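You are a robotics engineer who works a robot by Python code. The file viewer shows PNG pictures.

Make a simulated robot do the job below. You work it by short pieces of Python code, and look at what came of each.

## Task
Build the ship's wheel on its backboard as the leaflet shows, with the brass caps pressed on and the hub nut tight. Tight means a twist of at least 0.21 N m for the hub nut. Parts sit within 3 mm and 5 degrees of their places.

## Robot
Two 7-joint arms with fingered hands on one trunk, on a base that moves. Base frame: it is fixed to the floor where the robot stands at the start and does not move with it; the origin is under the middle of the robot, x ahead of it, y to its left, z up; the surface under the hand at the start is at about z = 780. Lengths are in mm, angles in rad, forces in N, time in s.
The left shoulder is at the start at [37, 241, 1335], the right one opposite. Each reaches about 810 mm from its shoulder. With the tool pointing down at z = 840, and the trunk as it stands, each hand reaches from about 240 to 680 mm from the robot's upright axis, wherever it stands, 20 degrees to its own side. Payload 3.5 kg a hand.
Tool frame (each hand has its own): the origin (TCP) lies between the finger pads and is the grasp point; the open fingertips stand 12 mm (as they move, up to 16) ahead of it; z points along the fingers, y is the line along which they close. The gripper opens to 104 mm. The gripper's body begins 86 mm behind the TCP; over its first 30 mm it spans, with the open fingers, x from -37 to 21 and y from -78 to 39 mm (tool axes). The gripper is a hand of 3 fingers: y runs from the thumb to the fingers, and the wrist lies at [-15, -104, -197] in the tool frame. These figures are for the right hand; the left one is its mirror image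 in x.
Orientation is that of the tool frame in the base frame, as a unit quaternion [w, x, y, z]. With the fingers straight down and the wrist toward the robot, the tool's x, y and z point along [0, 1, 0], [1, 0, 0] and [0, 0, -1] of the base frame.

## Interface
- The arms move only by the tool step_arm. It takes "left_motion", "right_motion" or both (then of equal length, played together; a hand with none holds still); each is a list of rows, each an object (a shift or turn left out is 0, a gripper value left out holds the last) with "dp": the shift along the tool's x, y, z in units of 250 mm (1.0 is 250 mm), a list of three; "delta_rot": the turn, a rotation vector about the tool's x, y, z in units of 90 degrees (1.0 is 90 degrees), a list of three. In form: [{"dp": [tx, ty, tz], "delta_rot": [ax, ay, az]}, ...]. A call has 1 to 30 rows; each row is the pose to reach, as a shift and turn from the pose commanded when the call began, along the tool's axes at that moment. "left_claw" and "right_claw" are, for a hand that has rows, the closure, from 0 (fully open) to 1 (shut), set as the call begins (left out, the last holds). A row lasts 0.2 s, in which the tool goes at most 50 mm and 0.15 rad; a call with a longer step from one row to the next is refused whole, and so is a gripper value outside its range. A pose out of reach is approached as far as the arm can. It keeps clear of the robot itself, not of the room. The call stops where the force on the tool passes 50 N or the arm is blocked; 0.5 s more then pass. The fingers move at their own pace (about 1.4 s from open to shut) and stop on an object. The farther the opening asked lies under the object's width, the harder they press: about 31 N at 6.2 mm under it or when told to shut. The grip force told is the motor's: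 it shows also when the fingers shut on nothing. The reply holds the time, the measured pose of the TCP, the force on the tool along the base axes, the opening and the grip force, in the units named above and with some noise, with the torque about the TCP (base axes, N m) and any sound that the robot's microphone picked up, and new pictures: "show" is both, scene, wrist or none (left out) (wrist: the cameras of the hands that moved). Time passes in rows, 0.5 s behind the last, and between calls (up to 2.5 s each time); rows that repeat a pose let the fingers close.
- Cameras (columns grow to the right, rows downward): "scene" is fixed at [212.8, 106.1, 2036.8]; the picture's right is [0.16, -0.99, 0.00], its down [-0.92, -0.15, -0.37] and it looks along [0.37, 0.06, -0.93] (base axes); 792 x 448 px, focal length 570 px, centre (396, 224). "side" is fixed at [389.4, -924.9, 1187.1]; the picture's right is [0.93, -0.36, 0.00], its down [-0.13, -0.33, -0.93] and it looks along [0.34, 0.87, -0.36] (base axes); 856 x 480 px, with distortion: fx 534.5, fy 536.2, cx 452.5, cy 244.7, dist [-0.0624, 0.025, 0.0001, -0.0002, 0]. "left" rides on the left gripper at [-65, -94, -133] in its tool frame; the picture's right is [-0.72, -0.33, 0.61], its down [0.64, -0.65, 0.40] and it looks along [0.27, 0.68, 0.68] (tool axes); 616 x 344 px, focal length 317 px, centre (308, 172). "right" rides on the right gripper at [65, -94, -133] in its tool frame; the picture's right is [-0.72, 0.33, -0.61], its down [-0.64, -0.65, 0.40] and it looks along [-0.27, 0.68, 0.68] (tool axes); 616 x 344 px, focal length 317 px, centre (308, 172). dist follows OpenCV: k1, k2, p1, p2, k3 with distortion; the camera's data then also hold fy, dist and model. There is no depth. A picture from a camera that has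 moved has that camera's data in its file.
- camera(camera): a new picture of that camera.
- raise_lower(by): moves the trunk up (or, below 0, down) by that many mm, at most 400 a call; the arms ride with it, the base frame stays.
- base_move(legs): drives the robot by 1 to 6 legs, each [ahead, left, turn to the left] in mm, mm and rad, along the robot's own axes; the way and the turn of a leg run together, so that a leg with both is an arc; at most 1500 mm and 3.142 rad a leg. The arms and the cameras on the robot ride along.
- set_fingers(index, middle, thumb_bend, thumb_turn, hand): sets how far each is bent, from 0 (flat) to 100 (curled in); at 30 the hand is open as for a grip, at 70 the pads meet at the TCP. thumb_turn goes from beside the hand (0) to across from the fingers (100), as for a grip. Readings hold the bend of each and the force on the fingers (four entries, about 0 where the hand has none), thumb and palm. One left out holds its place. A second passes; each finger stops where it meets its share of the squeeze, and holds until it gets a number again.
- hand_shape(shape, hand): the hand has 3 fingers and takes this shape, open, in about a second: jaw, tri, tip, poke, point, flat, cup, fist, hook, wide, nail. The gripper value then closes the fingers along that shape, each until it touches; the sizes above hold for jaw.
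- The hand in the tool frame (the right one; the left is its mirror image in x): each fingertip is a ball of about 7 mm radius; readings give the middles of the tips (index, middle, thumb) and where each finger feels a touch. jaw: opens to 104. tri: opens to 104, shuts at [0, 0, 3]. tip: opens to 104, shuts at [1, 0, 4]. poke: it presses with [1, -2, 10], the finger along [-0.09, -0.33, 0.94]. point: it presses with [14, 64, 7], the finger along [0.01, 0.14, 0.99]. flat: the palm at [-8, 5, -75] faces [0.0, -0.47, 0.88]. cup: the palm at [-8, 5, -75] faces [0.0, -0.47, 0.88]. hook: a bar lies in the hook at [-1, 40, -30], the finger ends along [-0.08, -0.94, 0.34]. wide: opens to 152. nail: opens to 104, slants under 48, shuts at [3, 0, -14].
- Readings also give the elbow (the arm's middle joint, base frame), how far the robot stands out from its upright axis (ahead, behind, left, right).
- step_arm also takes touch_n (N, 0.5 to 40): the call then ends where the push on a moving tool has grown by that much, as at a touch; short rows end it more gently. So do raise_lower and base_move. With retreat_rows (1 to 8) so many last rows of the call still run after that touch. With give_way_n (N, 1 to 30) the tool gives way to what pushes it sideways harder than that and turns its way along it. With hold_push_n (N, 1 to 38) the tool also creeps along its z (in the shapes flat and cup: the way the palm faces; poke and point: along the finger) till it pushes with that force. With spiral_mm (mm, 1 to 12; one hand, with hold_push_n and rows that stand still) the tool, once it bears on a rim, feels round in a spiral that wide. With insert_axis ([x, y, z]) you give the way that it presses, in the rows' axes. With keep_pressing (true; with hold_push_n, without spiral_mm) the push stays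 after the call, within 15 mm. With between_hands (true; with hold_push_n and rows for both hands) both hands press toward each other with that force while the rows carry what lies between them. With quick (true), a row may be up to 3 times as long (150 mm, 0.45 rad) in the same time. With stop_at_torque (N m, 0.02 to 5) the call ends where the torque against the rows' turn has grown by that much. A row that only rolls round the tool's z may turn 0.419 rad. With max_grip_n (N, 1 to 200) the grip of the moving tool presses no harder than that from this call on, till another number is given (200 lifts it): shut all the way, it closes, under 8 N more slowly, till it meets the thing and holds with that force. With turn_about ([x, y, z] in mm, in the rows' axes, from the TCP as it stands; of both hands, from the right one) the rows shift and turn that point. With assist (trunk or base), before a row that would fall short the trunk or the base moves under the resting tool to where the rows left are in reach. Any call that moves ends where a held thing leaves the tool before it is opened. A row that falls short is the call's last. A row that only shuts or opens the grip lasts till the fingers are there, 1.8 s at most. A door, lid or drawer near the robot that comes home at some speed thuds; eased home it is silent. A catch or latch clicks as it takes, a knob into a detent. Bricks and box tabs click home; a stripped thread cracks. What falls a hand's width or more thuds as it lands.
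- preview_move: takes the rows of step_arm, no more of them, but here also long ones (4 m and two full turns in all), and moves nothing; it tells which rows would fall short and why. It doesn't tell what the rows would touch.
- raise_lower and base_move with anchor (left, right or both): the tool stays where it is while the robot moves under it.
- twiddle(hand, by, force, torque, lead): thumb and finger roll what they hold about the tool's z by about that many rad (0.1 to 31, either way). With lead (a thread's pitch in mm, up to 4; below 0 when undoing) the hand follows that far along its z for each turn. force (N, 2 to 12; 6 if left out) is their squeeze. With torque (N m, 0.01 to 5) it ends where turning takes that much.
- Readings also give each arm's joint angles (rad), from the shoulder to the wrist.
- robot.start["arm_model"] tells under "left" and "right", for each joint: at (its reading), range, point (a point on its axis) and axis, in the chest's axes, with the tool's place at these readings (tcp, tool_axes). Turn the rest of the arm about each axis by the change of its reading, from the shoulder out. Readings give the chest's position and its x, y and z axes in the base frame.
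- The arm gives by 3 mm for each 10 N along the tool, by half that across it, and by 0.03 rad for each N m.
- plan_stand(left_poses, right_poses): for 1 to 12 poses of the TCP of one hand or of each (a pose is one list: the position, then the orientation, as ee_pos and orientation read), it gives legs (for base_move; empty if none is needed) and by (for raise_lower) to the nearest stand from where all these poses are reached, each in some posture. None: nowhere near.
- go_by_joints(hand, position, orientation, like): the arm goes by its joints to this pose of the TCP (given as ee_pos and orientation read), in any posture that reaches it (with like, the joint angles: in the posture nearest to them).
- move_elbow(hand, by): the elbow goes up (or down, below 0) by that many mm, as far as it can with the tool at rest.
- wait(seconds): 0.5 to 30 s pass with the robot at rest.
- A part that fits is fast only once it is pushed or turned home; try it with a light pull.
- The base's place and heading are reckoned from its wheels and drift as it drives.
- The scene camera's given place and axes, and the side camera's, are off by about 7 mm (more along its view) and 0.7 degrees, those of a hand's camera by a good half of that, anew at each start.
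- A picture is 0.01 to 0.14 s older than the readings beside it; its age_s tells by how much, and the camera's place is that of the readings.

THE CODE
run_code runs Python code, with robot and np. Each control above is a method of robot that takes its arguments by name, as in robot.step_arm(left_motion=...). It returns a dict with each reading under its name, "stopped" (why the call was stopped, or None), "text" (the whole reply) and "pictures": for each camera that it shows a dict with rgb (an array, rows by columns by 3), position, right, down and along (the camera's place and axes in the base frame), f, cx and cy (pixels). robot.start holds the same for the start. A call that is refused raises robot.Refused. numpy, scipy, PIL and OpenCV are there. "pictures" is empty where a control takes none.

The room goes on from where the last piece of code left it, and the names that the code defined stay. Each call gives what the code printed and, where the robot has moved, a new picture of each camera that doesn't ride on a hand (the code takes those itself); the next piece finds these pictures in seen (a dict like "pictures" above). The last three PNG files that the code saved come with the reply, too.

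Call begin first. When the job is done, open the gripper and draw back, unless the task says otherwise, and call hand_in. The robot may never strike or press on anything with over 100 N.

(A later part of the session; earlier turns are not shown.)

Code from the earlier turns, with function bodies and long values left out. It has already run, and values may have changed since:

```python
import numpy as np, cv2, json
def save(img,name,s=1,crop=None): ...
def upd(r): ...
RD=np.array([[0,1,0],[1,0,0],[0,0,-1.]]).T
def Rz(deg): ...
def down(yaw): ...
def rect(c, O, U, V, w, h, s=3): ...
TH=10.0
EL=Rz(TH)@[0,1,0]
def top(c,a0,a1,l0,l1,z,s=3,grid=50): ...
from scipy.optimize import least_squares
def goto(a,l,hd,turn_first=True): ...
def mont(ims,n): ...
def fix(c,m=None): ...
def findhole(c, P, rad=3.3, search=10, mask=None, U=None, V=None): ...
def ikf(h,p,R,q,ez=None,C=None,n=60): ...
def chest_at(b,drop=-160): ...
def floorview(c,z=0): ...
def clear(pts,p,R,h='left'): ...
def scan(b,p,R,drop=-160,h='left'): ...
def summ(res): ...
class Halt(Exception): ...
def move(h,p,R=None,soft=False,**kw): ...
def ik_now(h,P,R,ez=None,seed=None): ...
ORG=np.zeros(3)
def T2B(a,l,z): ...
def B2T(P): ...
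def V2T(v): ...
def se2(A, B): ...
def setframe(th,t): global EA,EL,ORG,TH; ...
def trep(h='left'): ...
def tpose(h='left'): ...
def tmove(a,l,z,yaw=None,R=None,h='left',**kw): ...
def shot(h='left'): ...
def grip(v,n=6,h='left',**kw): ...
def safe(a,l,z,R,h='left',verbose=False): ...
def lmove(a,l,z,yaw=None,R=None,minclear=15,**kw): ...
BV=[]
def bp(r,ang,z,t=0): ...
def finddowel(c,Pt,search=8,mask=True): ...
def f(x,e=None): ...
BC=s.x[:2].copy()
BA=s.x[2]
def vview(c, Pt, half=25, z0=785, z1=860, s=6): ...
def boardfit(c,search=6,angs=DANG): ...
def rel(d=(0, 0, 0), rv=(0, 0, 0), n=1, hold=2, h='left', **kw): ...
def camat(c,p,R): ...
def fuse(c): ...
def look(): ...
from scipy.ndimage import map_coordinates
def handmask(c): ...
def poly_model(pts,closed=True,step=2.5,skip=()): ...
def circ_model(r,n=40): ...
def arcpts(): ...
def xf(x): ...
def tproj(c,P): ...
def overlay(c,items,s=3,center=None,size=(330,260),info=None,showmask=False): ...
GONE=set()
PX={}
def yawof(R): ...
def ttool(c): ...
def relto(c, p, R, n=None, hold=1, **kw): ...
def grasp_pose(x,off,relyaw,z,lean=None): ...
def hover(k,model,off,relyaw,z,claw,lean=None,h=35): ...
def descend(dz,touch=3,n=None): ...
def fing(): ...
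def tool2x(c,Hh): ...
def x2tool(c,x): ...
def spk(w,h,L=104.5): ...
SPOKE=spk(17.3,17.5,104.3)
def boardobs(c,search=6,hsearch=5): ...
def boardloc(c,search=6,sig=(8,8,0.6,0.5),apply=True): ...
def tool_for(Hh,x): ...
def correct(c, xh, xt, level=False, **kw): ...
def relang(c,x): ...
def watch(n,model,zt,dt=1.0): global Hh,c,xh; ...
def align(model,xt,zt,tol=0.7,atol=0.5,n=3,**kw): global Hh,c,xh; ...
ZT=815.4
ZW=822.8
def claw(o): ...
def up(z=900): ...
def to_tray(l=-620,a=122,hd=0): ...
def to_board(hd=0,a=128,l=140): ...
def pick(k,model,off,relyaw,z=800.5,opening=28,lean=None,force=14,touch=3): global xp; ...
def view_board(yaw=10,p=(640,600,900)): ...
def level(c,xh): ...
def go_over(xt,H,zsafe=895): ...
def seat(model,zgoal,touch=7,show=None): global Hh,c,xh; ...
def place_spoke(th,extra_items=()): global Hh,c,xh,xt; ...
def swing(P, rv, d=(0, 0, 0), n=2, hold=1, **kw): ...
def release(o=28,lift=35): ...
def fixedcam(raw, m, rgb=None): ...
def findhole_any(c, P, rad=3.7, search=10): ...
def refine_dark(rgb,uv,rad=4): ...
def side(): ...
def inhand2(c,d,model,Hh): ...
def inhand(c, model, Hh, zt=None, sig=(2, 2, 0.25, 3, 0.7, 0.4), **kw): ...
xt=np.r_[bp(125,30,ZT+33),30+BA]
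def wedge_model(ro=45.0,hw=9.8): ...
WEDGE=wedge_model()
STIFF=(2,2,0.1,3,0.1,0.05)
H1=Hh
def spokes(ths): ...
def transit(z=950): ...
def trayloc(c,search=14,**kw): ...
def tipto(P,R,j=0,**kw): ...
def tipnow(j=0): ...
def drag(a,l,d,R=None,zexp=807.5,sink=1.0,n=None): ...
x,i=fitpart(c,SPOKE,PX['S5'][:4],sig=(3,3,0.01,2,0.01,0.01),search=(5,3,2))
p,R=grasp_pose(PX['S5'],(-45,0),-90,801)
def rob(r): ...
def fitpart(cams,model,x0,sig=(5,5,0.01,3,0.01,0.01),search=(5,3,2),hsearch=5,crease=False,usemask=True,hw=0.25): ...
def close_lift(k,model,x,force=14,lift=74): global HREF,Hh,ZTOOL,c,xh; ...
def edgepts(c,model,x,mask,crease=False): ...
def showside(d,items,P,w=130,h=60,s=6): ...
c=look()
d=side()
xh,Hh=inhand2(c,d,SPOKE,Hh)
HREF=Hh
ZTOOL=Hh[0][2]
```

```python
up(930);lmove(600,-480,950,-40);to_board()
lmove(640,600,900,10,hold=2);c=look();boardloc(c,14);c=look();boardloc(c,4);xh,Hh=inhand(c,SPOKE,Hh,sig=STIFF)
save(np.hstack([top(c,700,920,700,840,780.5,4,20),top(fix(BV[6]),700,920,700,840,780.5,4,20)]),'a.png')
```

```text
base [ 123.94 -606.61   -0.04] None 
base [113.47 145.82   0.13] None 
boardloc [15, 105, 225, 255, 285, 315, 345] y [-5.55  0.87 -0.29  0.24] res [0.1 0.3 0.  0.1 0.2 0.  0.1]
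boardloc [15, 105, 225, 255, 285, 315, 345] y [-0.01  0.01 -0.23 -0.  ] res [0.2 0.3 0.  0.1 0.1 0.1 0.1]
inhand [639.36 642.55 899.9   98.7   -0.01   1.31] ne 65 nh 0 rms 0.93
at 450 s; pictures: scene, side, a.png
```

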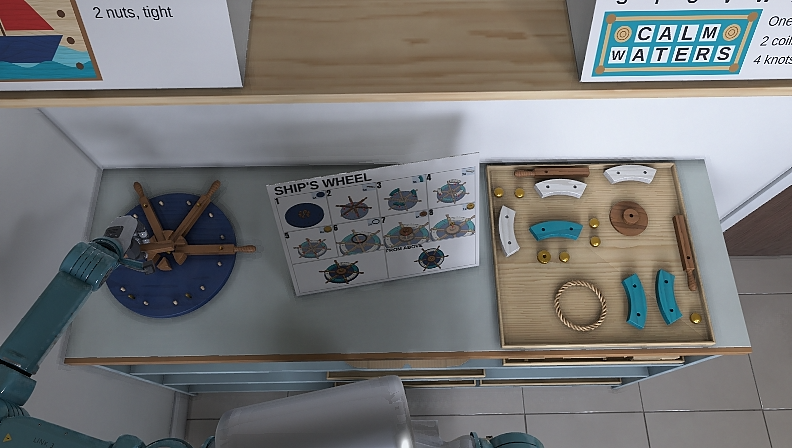

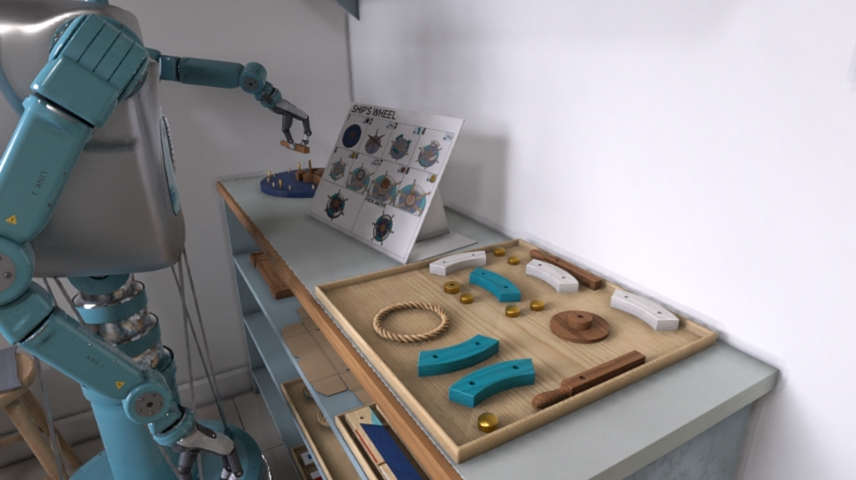

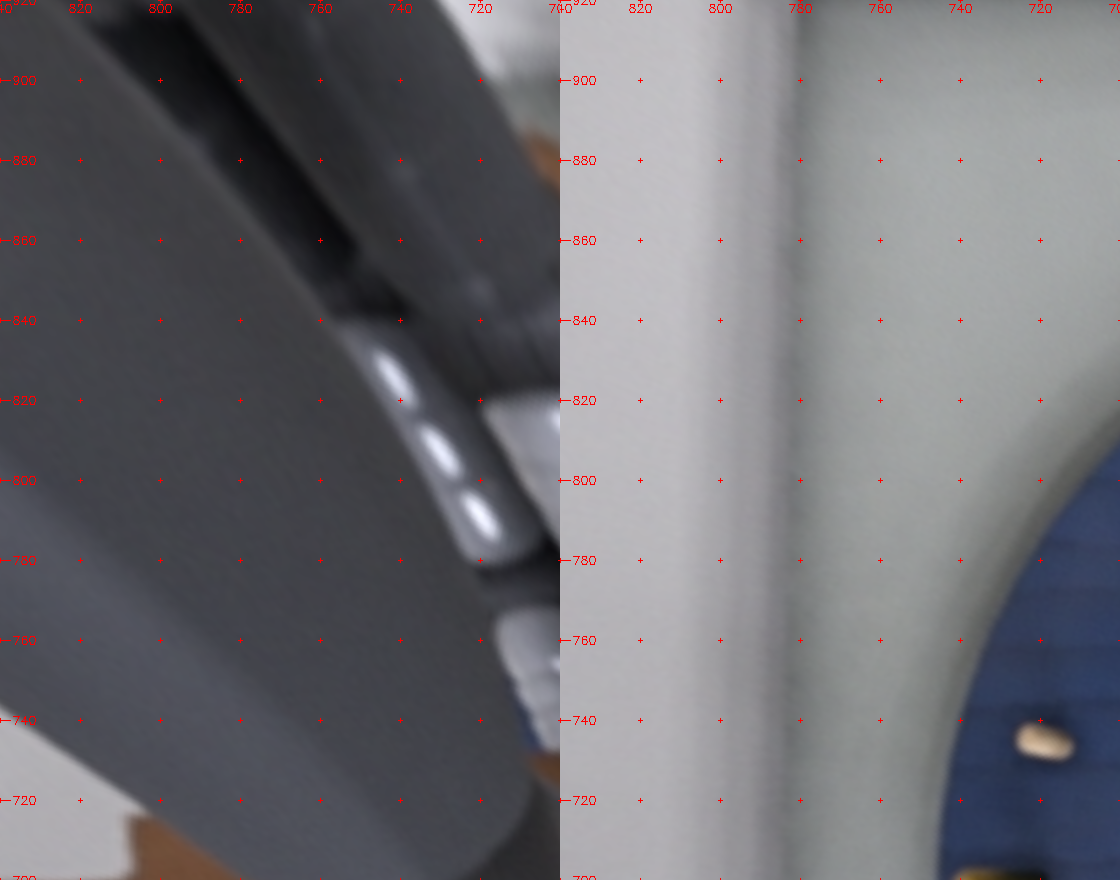

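```python
FR=(TH,ORG.copy());setframe(9.826207,[5.45,-0.74])
ims=[top(fix(BV[i]),820,960,740,840,z,4,20) for z in(780.5,) for i in(1,3,6)]
save(np.hstack(ims),'a.png')
# views onto the back wall plane, to see the room corner
ims=[]
for aw in(895,905):
  for i in(1,3,6):
    im=rect(fix(BV[i]),T2B(aw,840,880),-EL,[0,0,-1],100,120,3.3).copy()
    for l in range(750,840,10): cv2.line(im,(int((840-l)*3.3),0),(int((840-l)*3.3),20 if l!=790 else 60),(255,0,0),1)
    g=im.astype(float);g=(g-g.mean())*4+128;ims.append(np.clip(g,0,255).astype(np.uint8))
save(mont(ims,3),'b.png')
setframe(*FR)
```

```text
at 450 s; pictures: a.png, b.png
```

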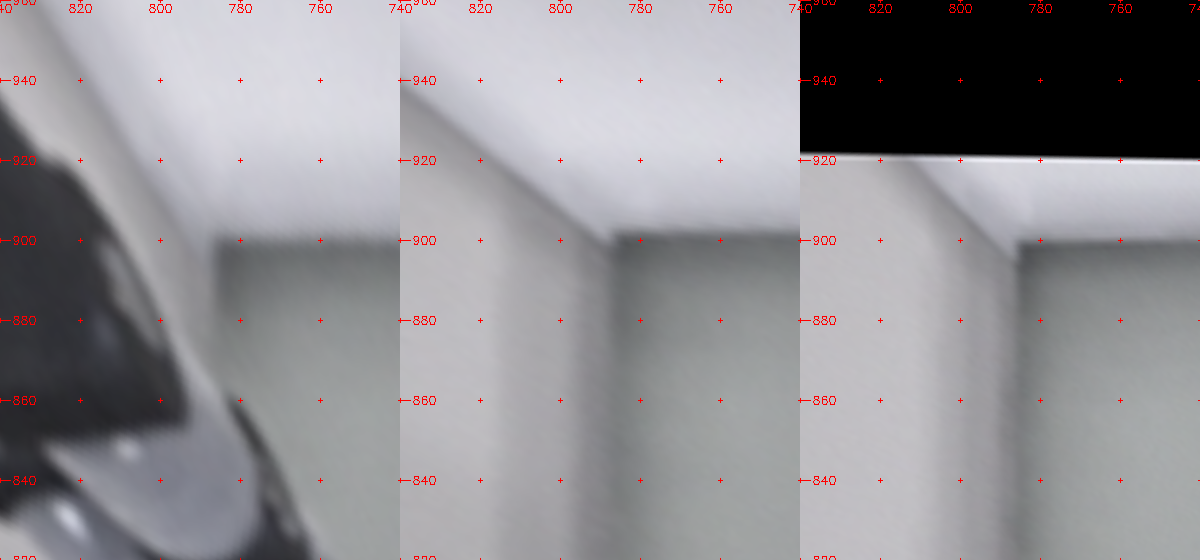

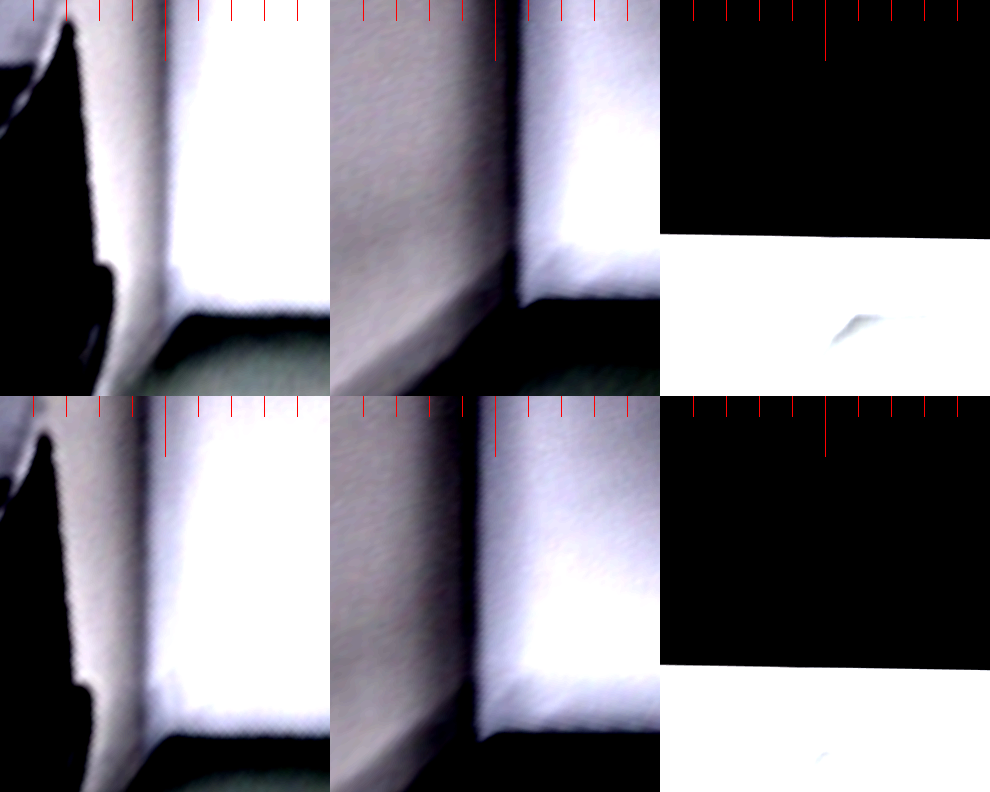

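```python
def start_spoke(th):
    global c,xh,Hh,xt,H1
    xt=np.r_[bp(125,th,ZT+33),th+BA];go_over(xt,Hh)
    e=align(SPOKE,xt,None,sig=STIFF);H1=Hh;c_h=c
    im0=overlay(c,[(SPOKE,xh),(WEDGE,np.r_[BC,ZW,BA])],2,(380,200),(400,290))
    if np.linalg.norm(e[:2])>1.5 or abs(e[3])>1: save(im0,'a.png');raise Halt('not aligned')
    r=descend(xh[2]-(ZW+18-5),touch=3,n=8);r=upd(robot.wait(seconds=0.5));F=V2T(r['left_mean force']);print('force',F)
    c=look();xh,Hh=inhand(c,SPOKE,Hh,sig=STIFF);a,b=relang(c_h,tool2x(c_h,H1)),relang(c,xh);print(a,b)
    save(np.hstack([im0,overlay(c,[(SPOKE,tool2x(c,H1)),(WEDGE,np.r_[BC,ZW,BA])],2,(380,200),(400,290))]),'a.png')
    return F[2]<0.6 and abs(a[3]-b[3])<1.3
print(start_spoke(90))
```

```text
boardloc [15, 45, 345] y [-0.36  0.38 -0.33 -0.02] res [0.1 0.1 0.1]
inhand [676.38 715.51 849.02  88.66   0.09  -0.54] ne 69 nh 0 rms 1.05
corr [-2.26 -2.77 -0.62  1.33]
boardloc [15, 345] y [-0.74 -1.14  0.06  0.09] res [0.1 0.1]
inhand [674.01 712.68 849.64  89.88   0.12  -0.46] ne 65 nh 0 rms 0.99
aligned [-0.11 -0.06  1.24 -0.1 ]
TOUCH
p [675.38 667.98 839.4 ] yaw 2.3 z [-0.    0.03 -1.  ] F [-0.16  0.74  2.2 ] T [-0.01 -0.02 -0.02] open 12.5 grip 15.5 elb [ 302.  671. 1117.]
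force [-0.23 -0.11  0.96]
inhand [671.03 712.59 840.71  94.25   0.12  -0.51] ne 67 nh 0 rms 0.95
[44.9   0.74  0.52 87.6   0.04  1.09] [44.91 -2.56  0.52 91.99  0.16  1.09]
False
at 455 s; pictures: scene, side, a.png
```

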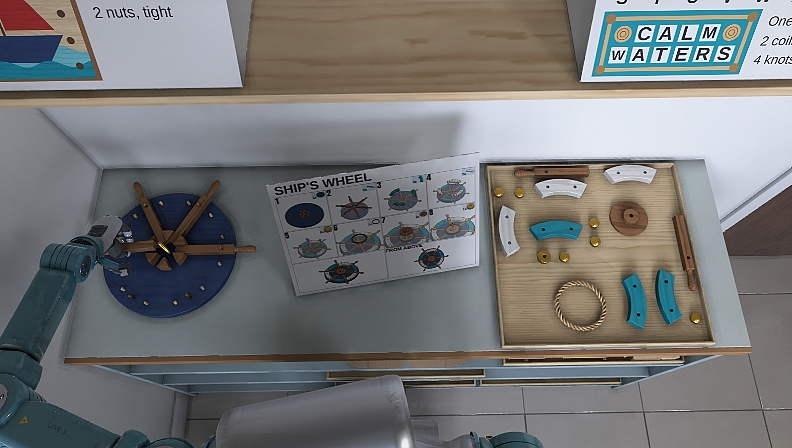

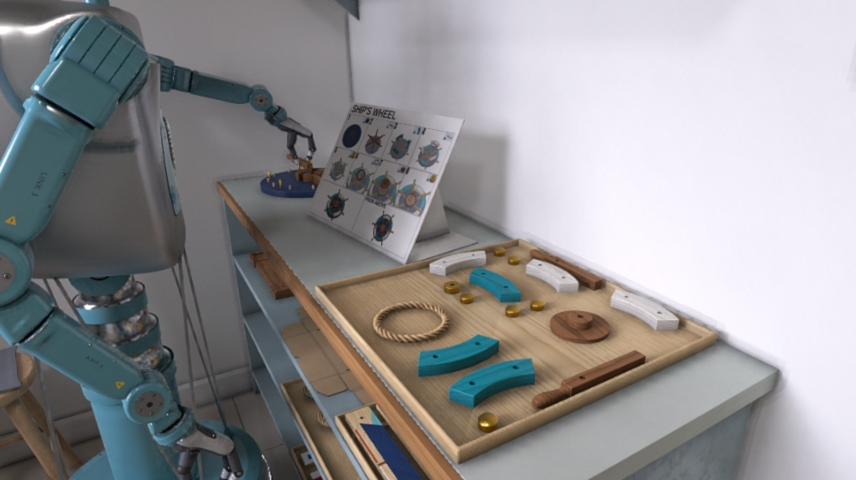

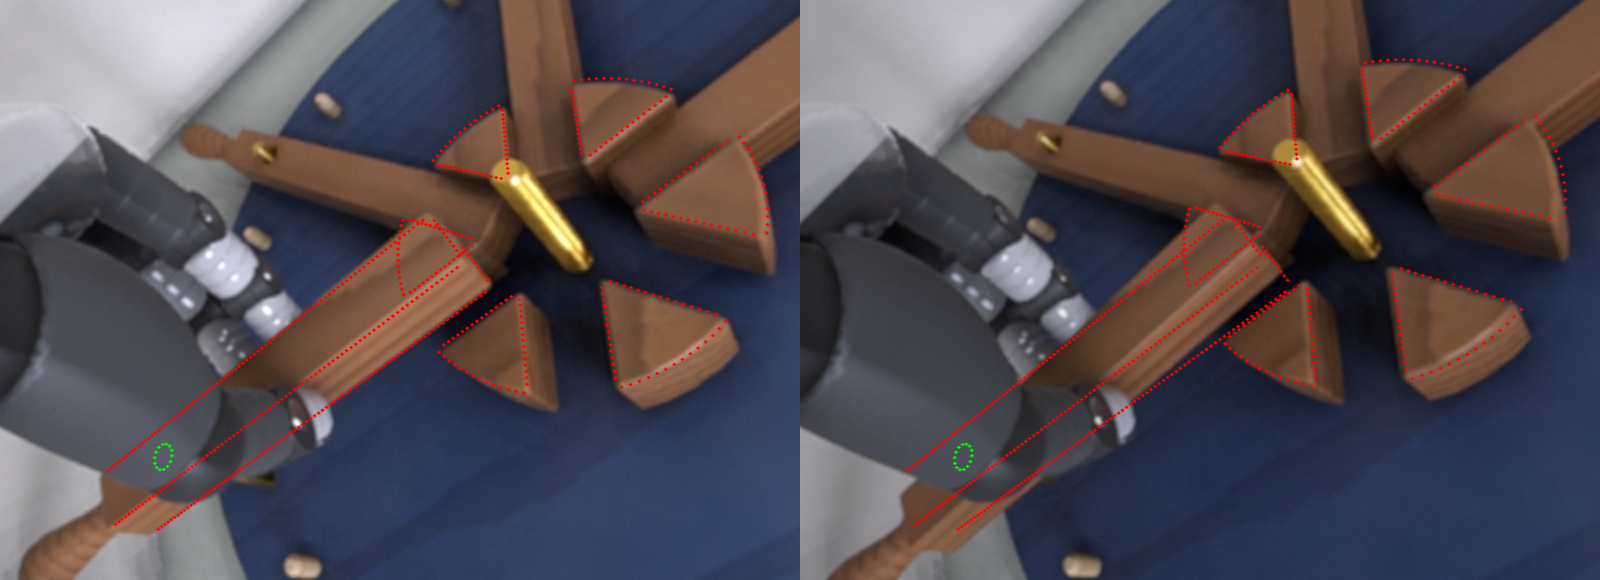

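```python
def wiggle(th,sgn,n=4,step=0.7):
    pin=bp(125,th,820);ims=[]
    for k in range(n):
        r=swing(pin,(0,0,sgn*step),hold=3);F=V2T(r['left_mean force']);print(F);c=look();ims.append(overlay(c,[(WEDGE,np.r_[BC,ZW,BA])],2,(340,200),(280,260)))
        if F[2]<0.1: break
    save(mont(ims,len(ims)),'a.png',min(1,2.8/len(ims)))
wiggle(90,-1)
```

```text
[-0.2  -0.09  0.42]
[-0.53 -0.09 -0.08]
at 457 s; pictures: scene, side, a.png
```

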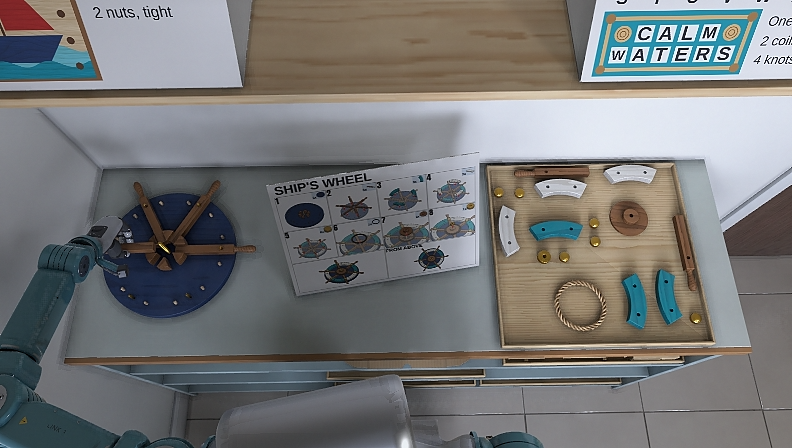

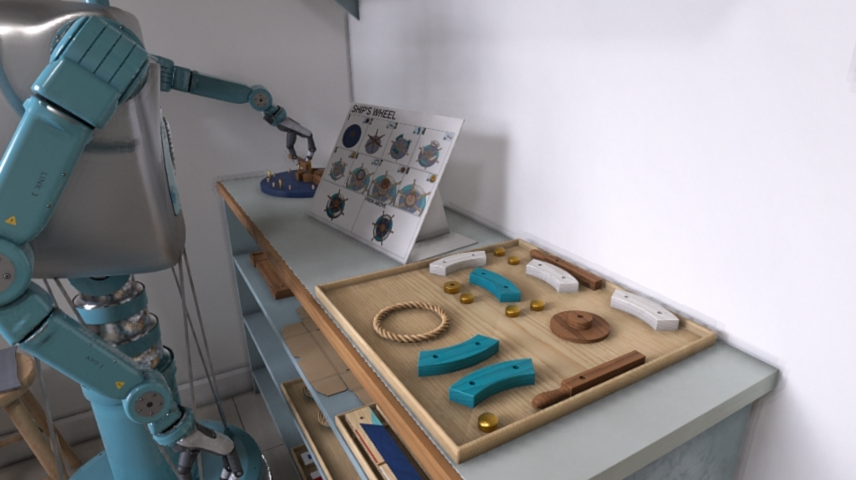

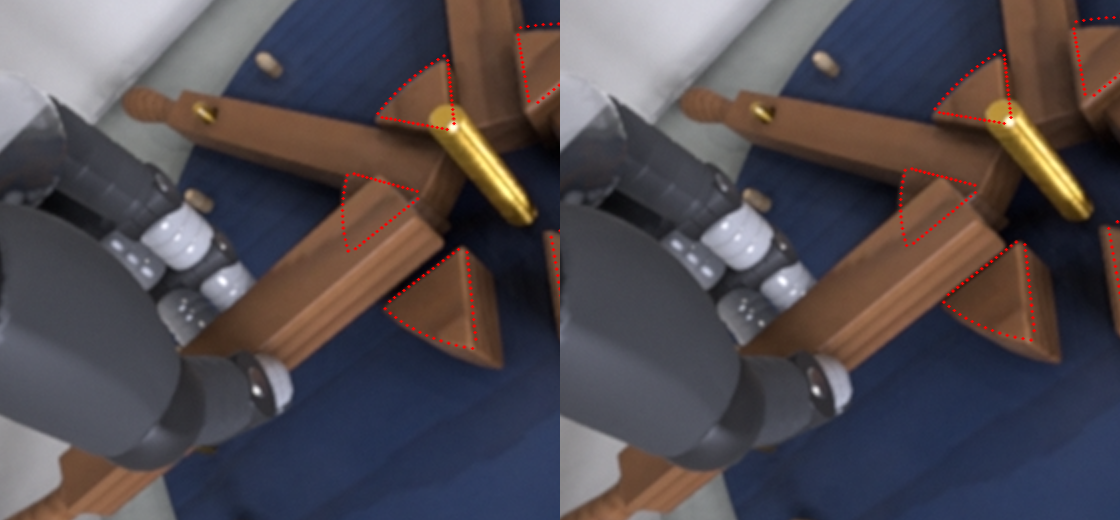

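```python
def level_seat(th):
    global c
    c=look();z0=tool2x(c,H1)[2]
    x,i=fitpart(c,SPOKE,np.r_[xt[:2],z0-2,xt[3],0,2],sig=(0.5,0.5,2,0.5,1,4),search=(9,5,3,2));print(x,i['ne'],i['rms'])
    swing(bp(125,th,820),-(Rz(xt[3])@[0,1,0])*np.clip(x[5],-3,4)*0.8)
    r=descend(x[2]-ZT+3,touch=7,n=12);trep();c=look();return overlay(c,spokes([th]),2,(380,200),(400,290))
im0=level_seat(90);save(im0,'a.png')
```

```text
[673.14 714.13 839.25  89.14   1.63   2.67] 72 0.5391979862984431
TOUCH
p [675.89 665.34 822.3 ] yaw 0.9 z [ 0.01  0.06 -1.  ] F [ 1.18 -0.22  1.2 ] T [ 0.01  0.04 -0.01] open 12.4 grip 16.0 elb [ 306.  666. 1113.]
p [675.89 665.34 822.3 ] yaw 0.9 z [ 0.01  0.06 -1.  ] F [ 1.18 -0.22  1.2 ] T [ 0.01  0.04 -0.01] open 12.4 grip 16.0 elb [ 306.  666. 1113.]
at 461 s; pictures: scene, side, a.png
```

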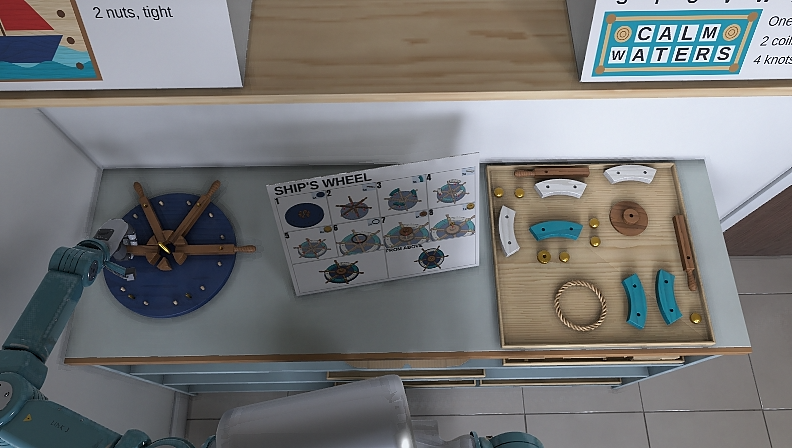

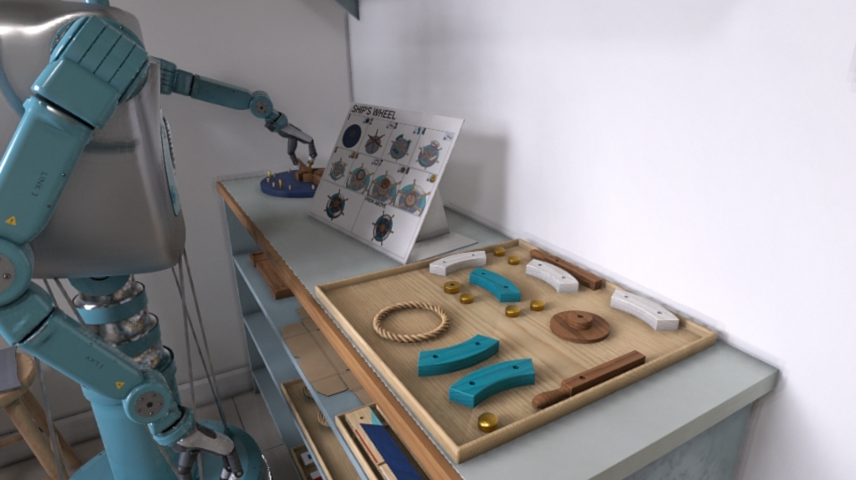

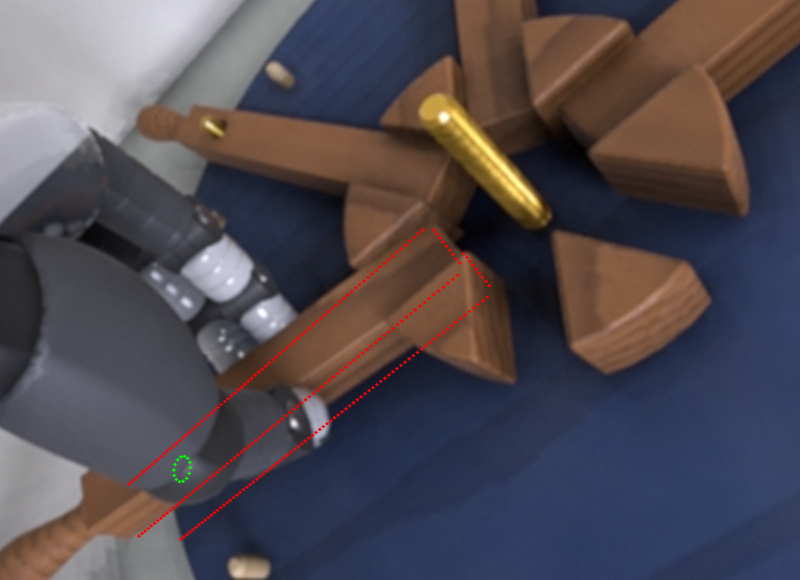

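```python
r=swing(bp(22,90,798),(Rz(xt[3])@[0,1,0])*4.5,n=8,hold=0,touch_n=6);print(r['stopped']);trep()
r=descend(5,touch=5,n=4);trep();c=look();im0=overlay(c,spokes([90]),2,(380,200),(400,290))
release(24);up(885);lmove(640,660,885,55,hold=2);c=look();boardloc(c,5)
save(np.hstack([im0,overlay(c,spokes([90,30]),2,(380,200),(400,290))]),'a.png')
```

```text
stopped in row 8 (left hand): the force on the tool changed by as much as was asked; the commanded pose now lies on the row's line, as far along as the tool got
p [675.99 665.83 822.1 ] yaw 0.8 z [ 0.01 -0.   -1.  ] F [-0.69 -2.01  2.8 ] T [ 0.06 -0.   -0.01] open 12.5 grip 15.8 elb [ 307.  666. 1109.]
TOUCH
p [675.97 665.73 822.1 ] yaw 0.8 z [ 0.   -0.01 -1.  ] F [ 0.4  -0.58  1.6 ] T [ 0.01 -0.03  0.01] open 12.5 grip 16.2 elb [ 305.  667. 1109.]
p [675.97 665.73 822.1 ] yaw 0.8 z [ 0.   -0.01 -1.  ] F [ 0.4  -0.58  1.6 ] T [ 0.01 -0.03  0.01] open 12.5 grip 16.2 elb [ 305.  667. 1109.]
boardloc [15, 45, 75, 105, 135] y [ 1.57  0.81 -0.25 -0.07] res [0.1 0.1 0.3 0.1 0.1]
at 471 s; pictures: scene, side, a.png
```

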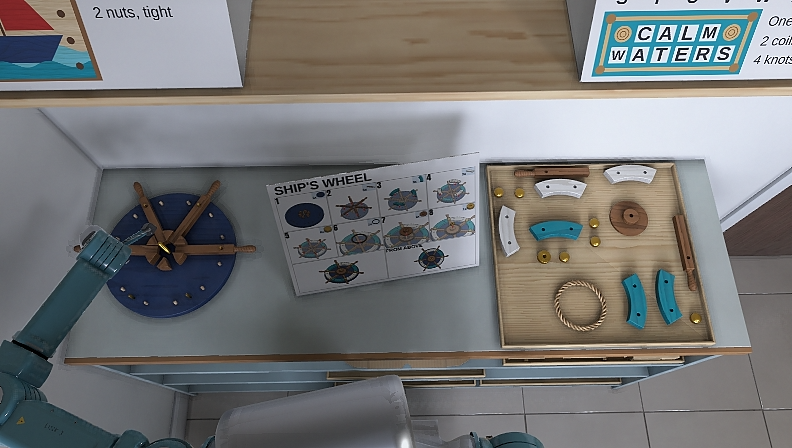

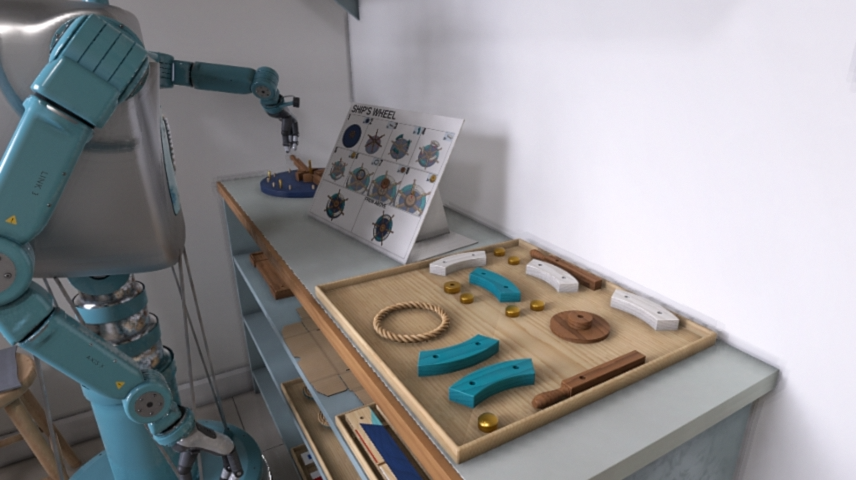

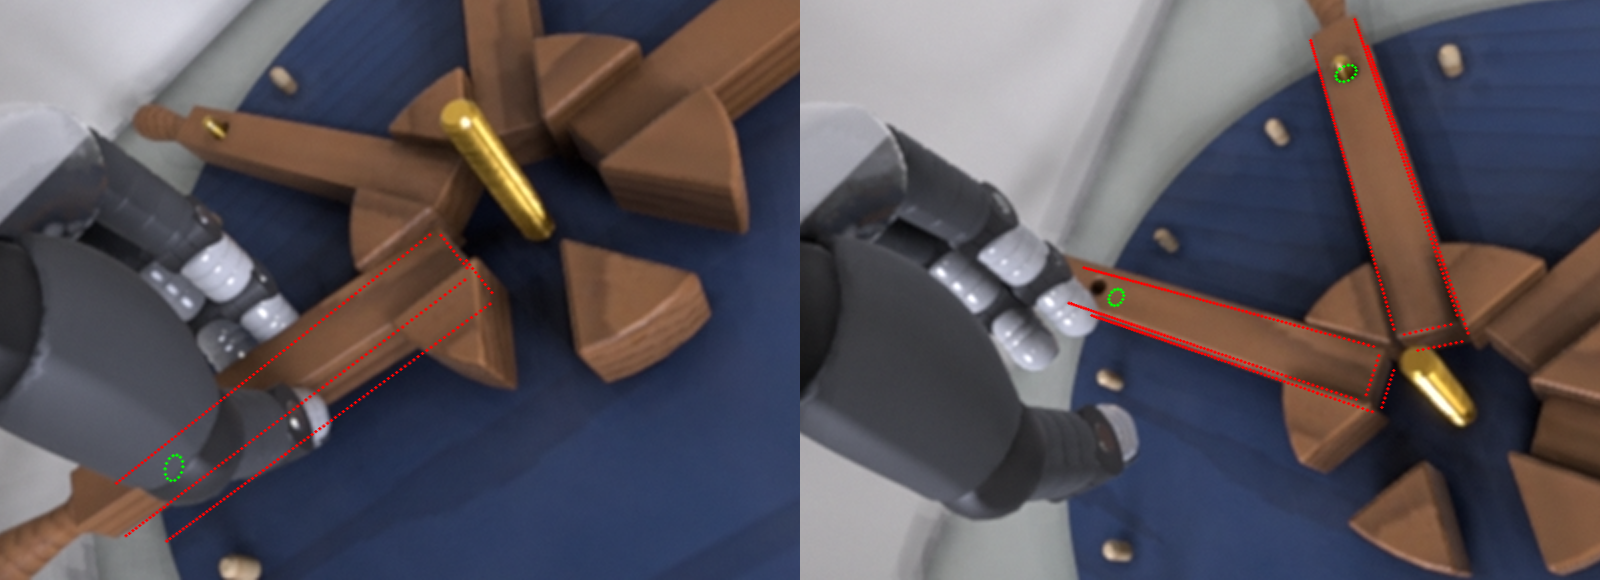

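```python
cs=[]
for a,l,z,yaw in[(640,690,880,90),(590,680,890,45)]:
    lmove(a,l,z,yaw,hold=2);c=look();boardloc(c,5);cs.append(c)
x,i=fitpart(cs,SPOKE,np.r_[bp(125,90,827),90,0,-6],sig=(2,2,5,1,3,4),search=(6,3,2),hsearch=8);print(x,i['ne'],i['nh'],i['rms'],bp(125,90,0))
save(np.hstack([overlay(c,[(SPOKE,x)],2,(400,150),(400,290)) for c in cs]),'a.png')
im=rect(cs[1],T2B(BC[0]-9,810,860),-EL,[0,0,-1],220,80,6).copy()
for z in(797.4,815.4): cv2.line(im,(0,int((860-z)*6)),(1320,int((860-z)*6)),(255,0,0),1)
for l in(795,BC[1]+125): cv2.line(im,(int((810-l)*6),0),(int((810-l)*6),480),(255,0,0),1)
save(im,'b.png')
```

```text
boardloc [45, 75, 105, 135] y [-0.72 -0.68 -0.05 -0.02] res [0.1 0.2 0.1 0.1]
boardloc [15, 45, 75, 105, 135] y [ 0.68  0.39 -0.62  0.03] res [0.1 0.1 0.  0.1 0.1]
[672.9  710.18 830.91  89.94  -2.84  -6.05] 299 2 0.8772749859681069 [674.12 712.74   0.  ]
at 475 s; pictures: scene, side, a.png, b.png
```

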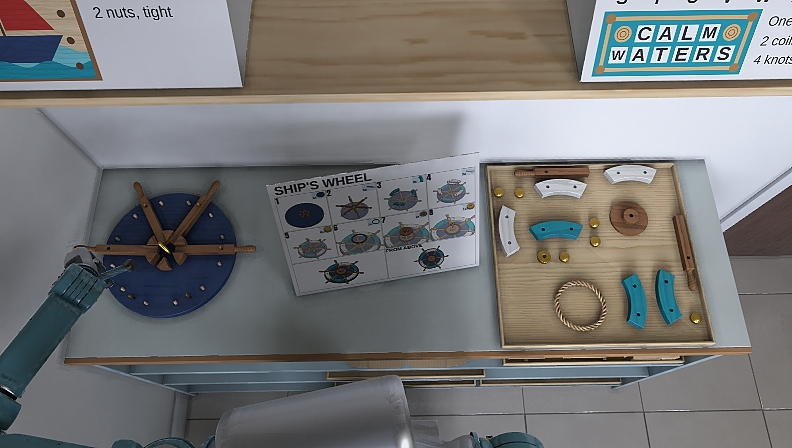

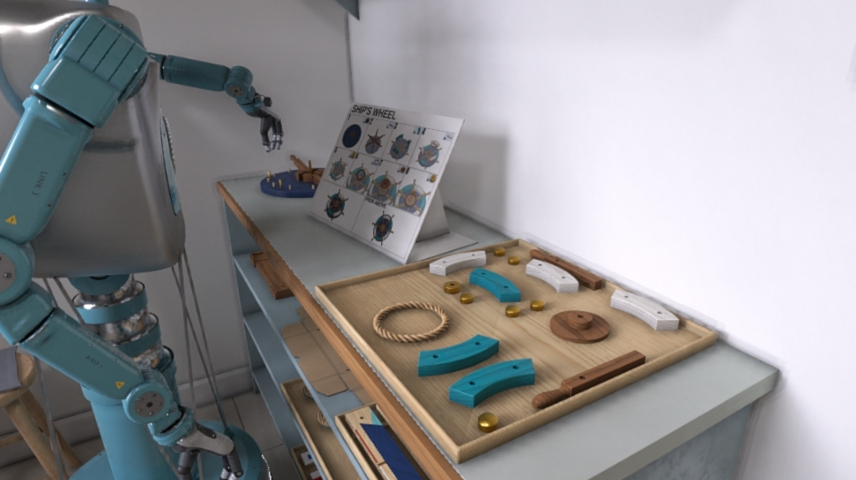

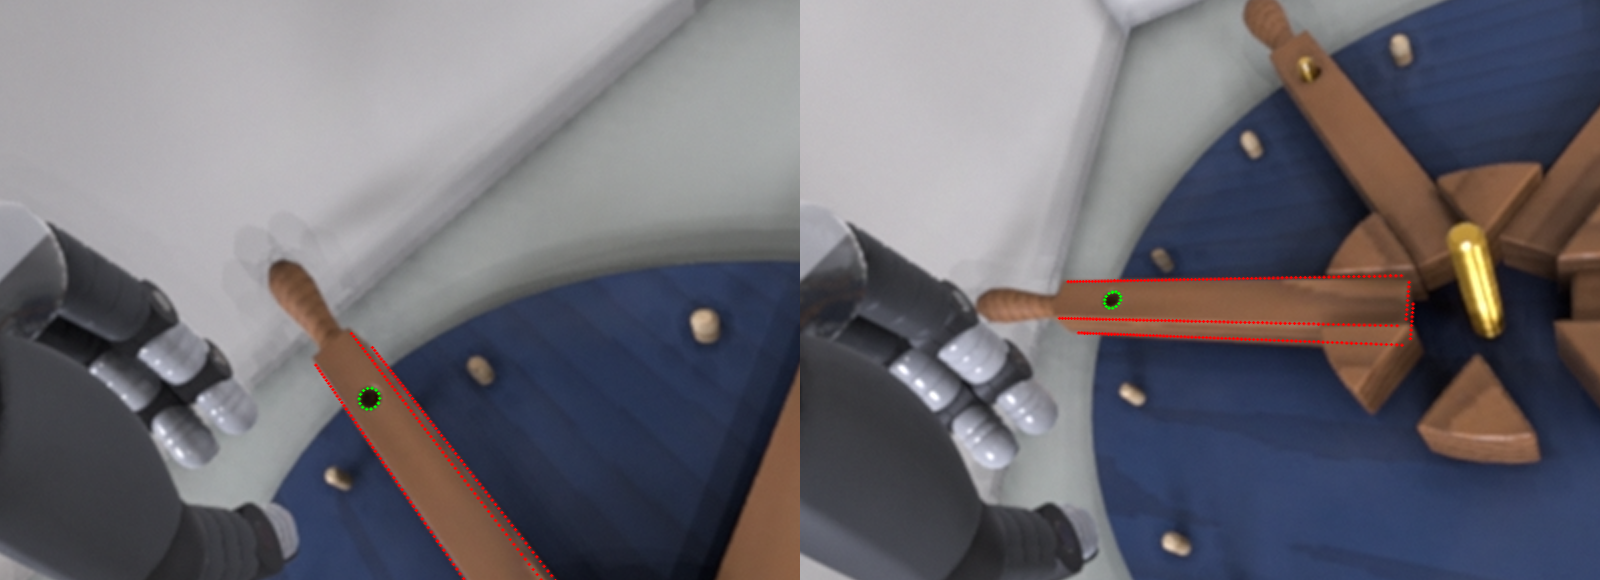

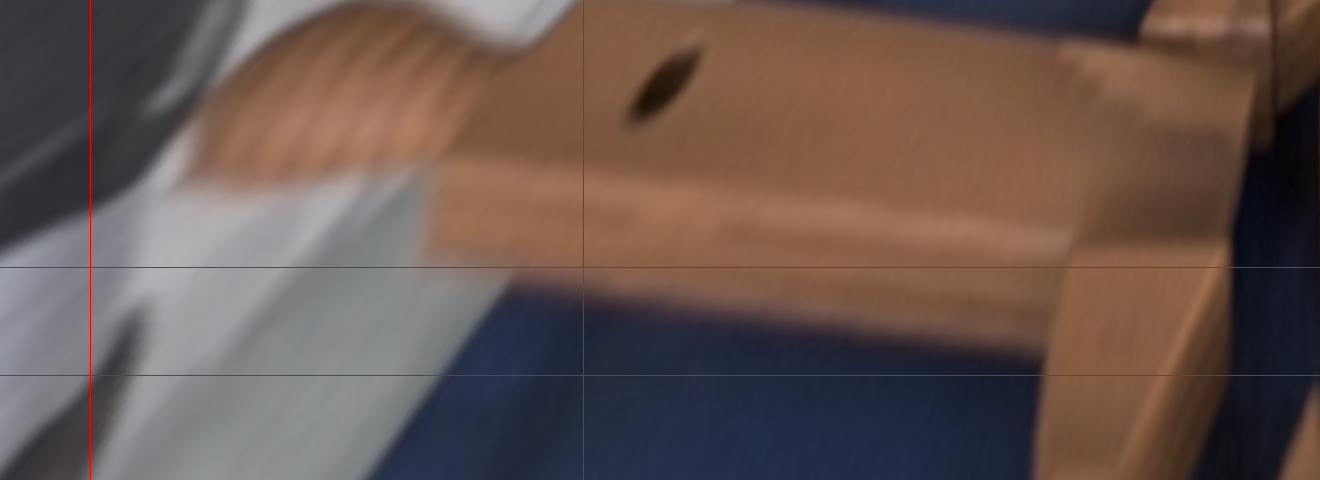

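```python
lmove(620,650,900,55);upd(robot.hand_shape(shape='point',hand='left'));fing()
P=bp(142,90,0);R=down(55)
tipto((P[0],P[1],880),R);tipto((P[0],P[1],848),R,step=15,hold=1);print(tipnow())
r=rel((0,0,-28),n=14,hold=0,touch_n=8);print(r['stopped'],tipnow());trep()
rel((0,0,45),n=3,hold=0);upd(robot.hand_shape(shape='jaw',hand='left'));grip(claw(24))
lmove(590,680,890,45,hold=2);c=look();boardloc(c,5)
save(overlay(c,spokes([90,30]),3,(400,150),(400,240)),'a.png')
```

```text
tips [[-14.3, 66.2, -1.5], [9.8, -8.4, -52.9], [-19.7, 34.3, -27.8]] ff [0.1, 0.0, 0.0, 0.1, 0.0, 0.0] open 0.0 grip 0.0
[672.39 728.82 846.72]
None [672.94 729.63 821.07]
p [626.56 685.77 820.1 ] yaw 55.2 z [ 0.    0.01 -1.  ] F [ 0.65 -0.33  2.1 ] T [ 0.06 -0.1   0.01] open 0.0 grip 0.0 elb [ 298.  667. 1108.]
boardloc [15, 45, 75, 105, 135] y [-1.27 -0.08 -0.68  0.02] res [0.2 0.1 0.6 0.1 0.1]
at 488 s; pictures: scene, side, a.png
```

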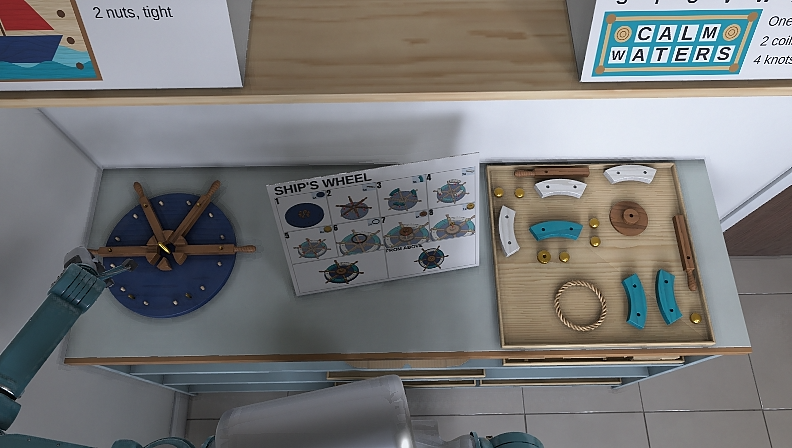

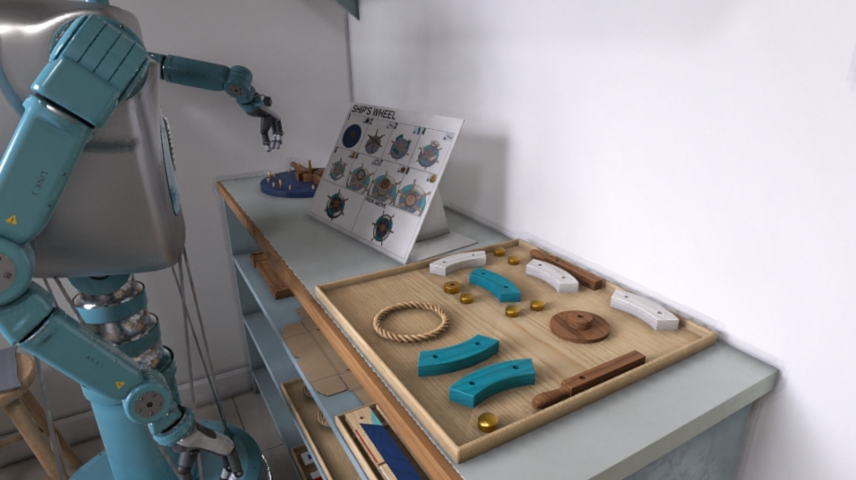

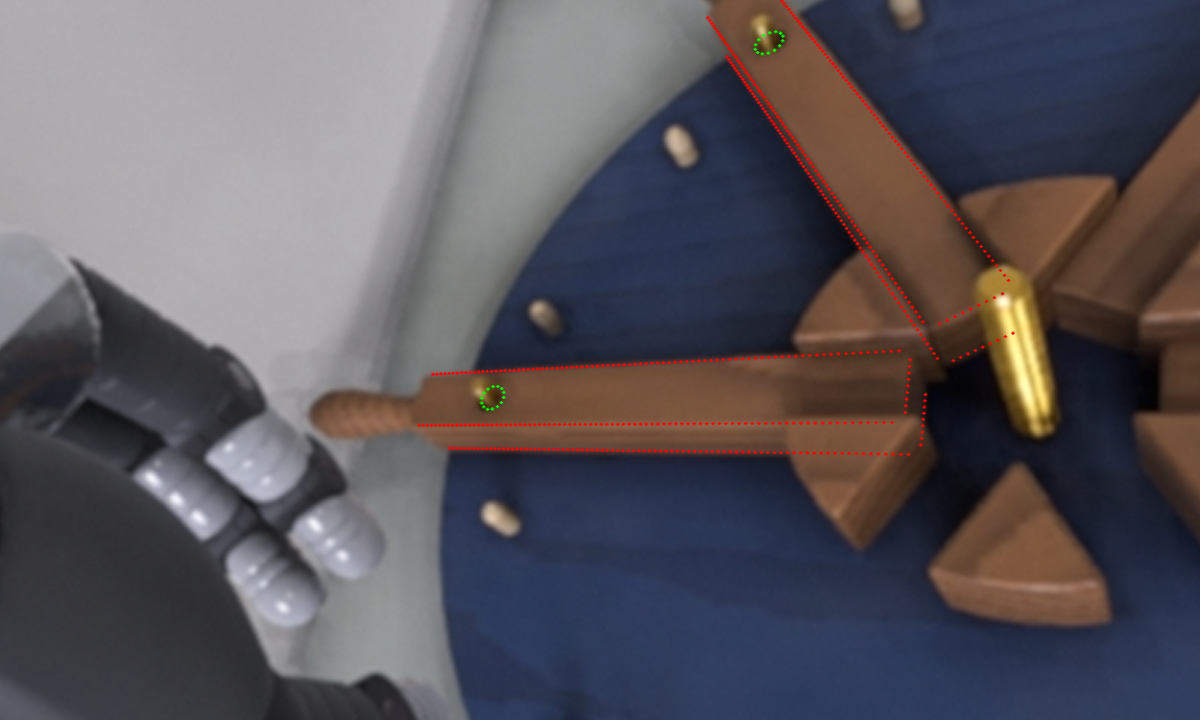

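```python
to_tray(-640)
lmove(650,-470,890,0,hold=2);c=look();trayloc(c)
x,i=fitpart(c,SPOKE,PX['S6'][:4],sig=(3,3,0.01,2,0.01,0.01),search=(5,3,2));print(x,i['ne'],i['nh'],i['rms'])
upd(robot.hand_shape(shape='point',hand='left'));fing()
drag(678,-616,(0,38),sink=-0.8,zexp=808)
upd(robot.hand_shape(shape='jaw',hand='left'));grip(claw(24))
lmove(630,-470,890,0,hold=2);c=look();save(top(c,520,800,-640,-400,803.5,3),'a.png')
```

```text
base [ 125.23 -643.75    0.43] None 
trayloc ['W3a', 'T1a', 'hub', 'T3a', 'W2a', 'W2b'] shift [-6.02  2.6 ] dth 0.14 res 1.02
[ 640.92 -597.68  803.5   179.85   -0.      0.  ] 173 1 0.3596066816108301
tips [[-14.2, 66.5, -2.5], [10.1, -6.9, -54.5], [-19.9, 33.5, -28.4]] ff [0.1, 0.1, 0.1, 0.0, 0.0, 0.0] open 0.1 grip 0.0
tip [ 677.98 -617.11  820.38]
down False [ 676.51 -615.69  804.52] [-0.71  1.05  2.8 ] [1.9, 0.1, 0.0, 0.0, 0.1, 0.0]
drag False [ 677.76 -577.46  804.62] [ 0.85 -0.37  1.  ]
at 512 s; pictures: scene, side, a.png
```

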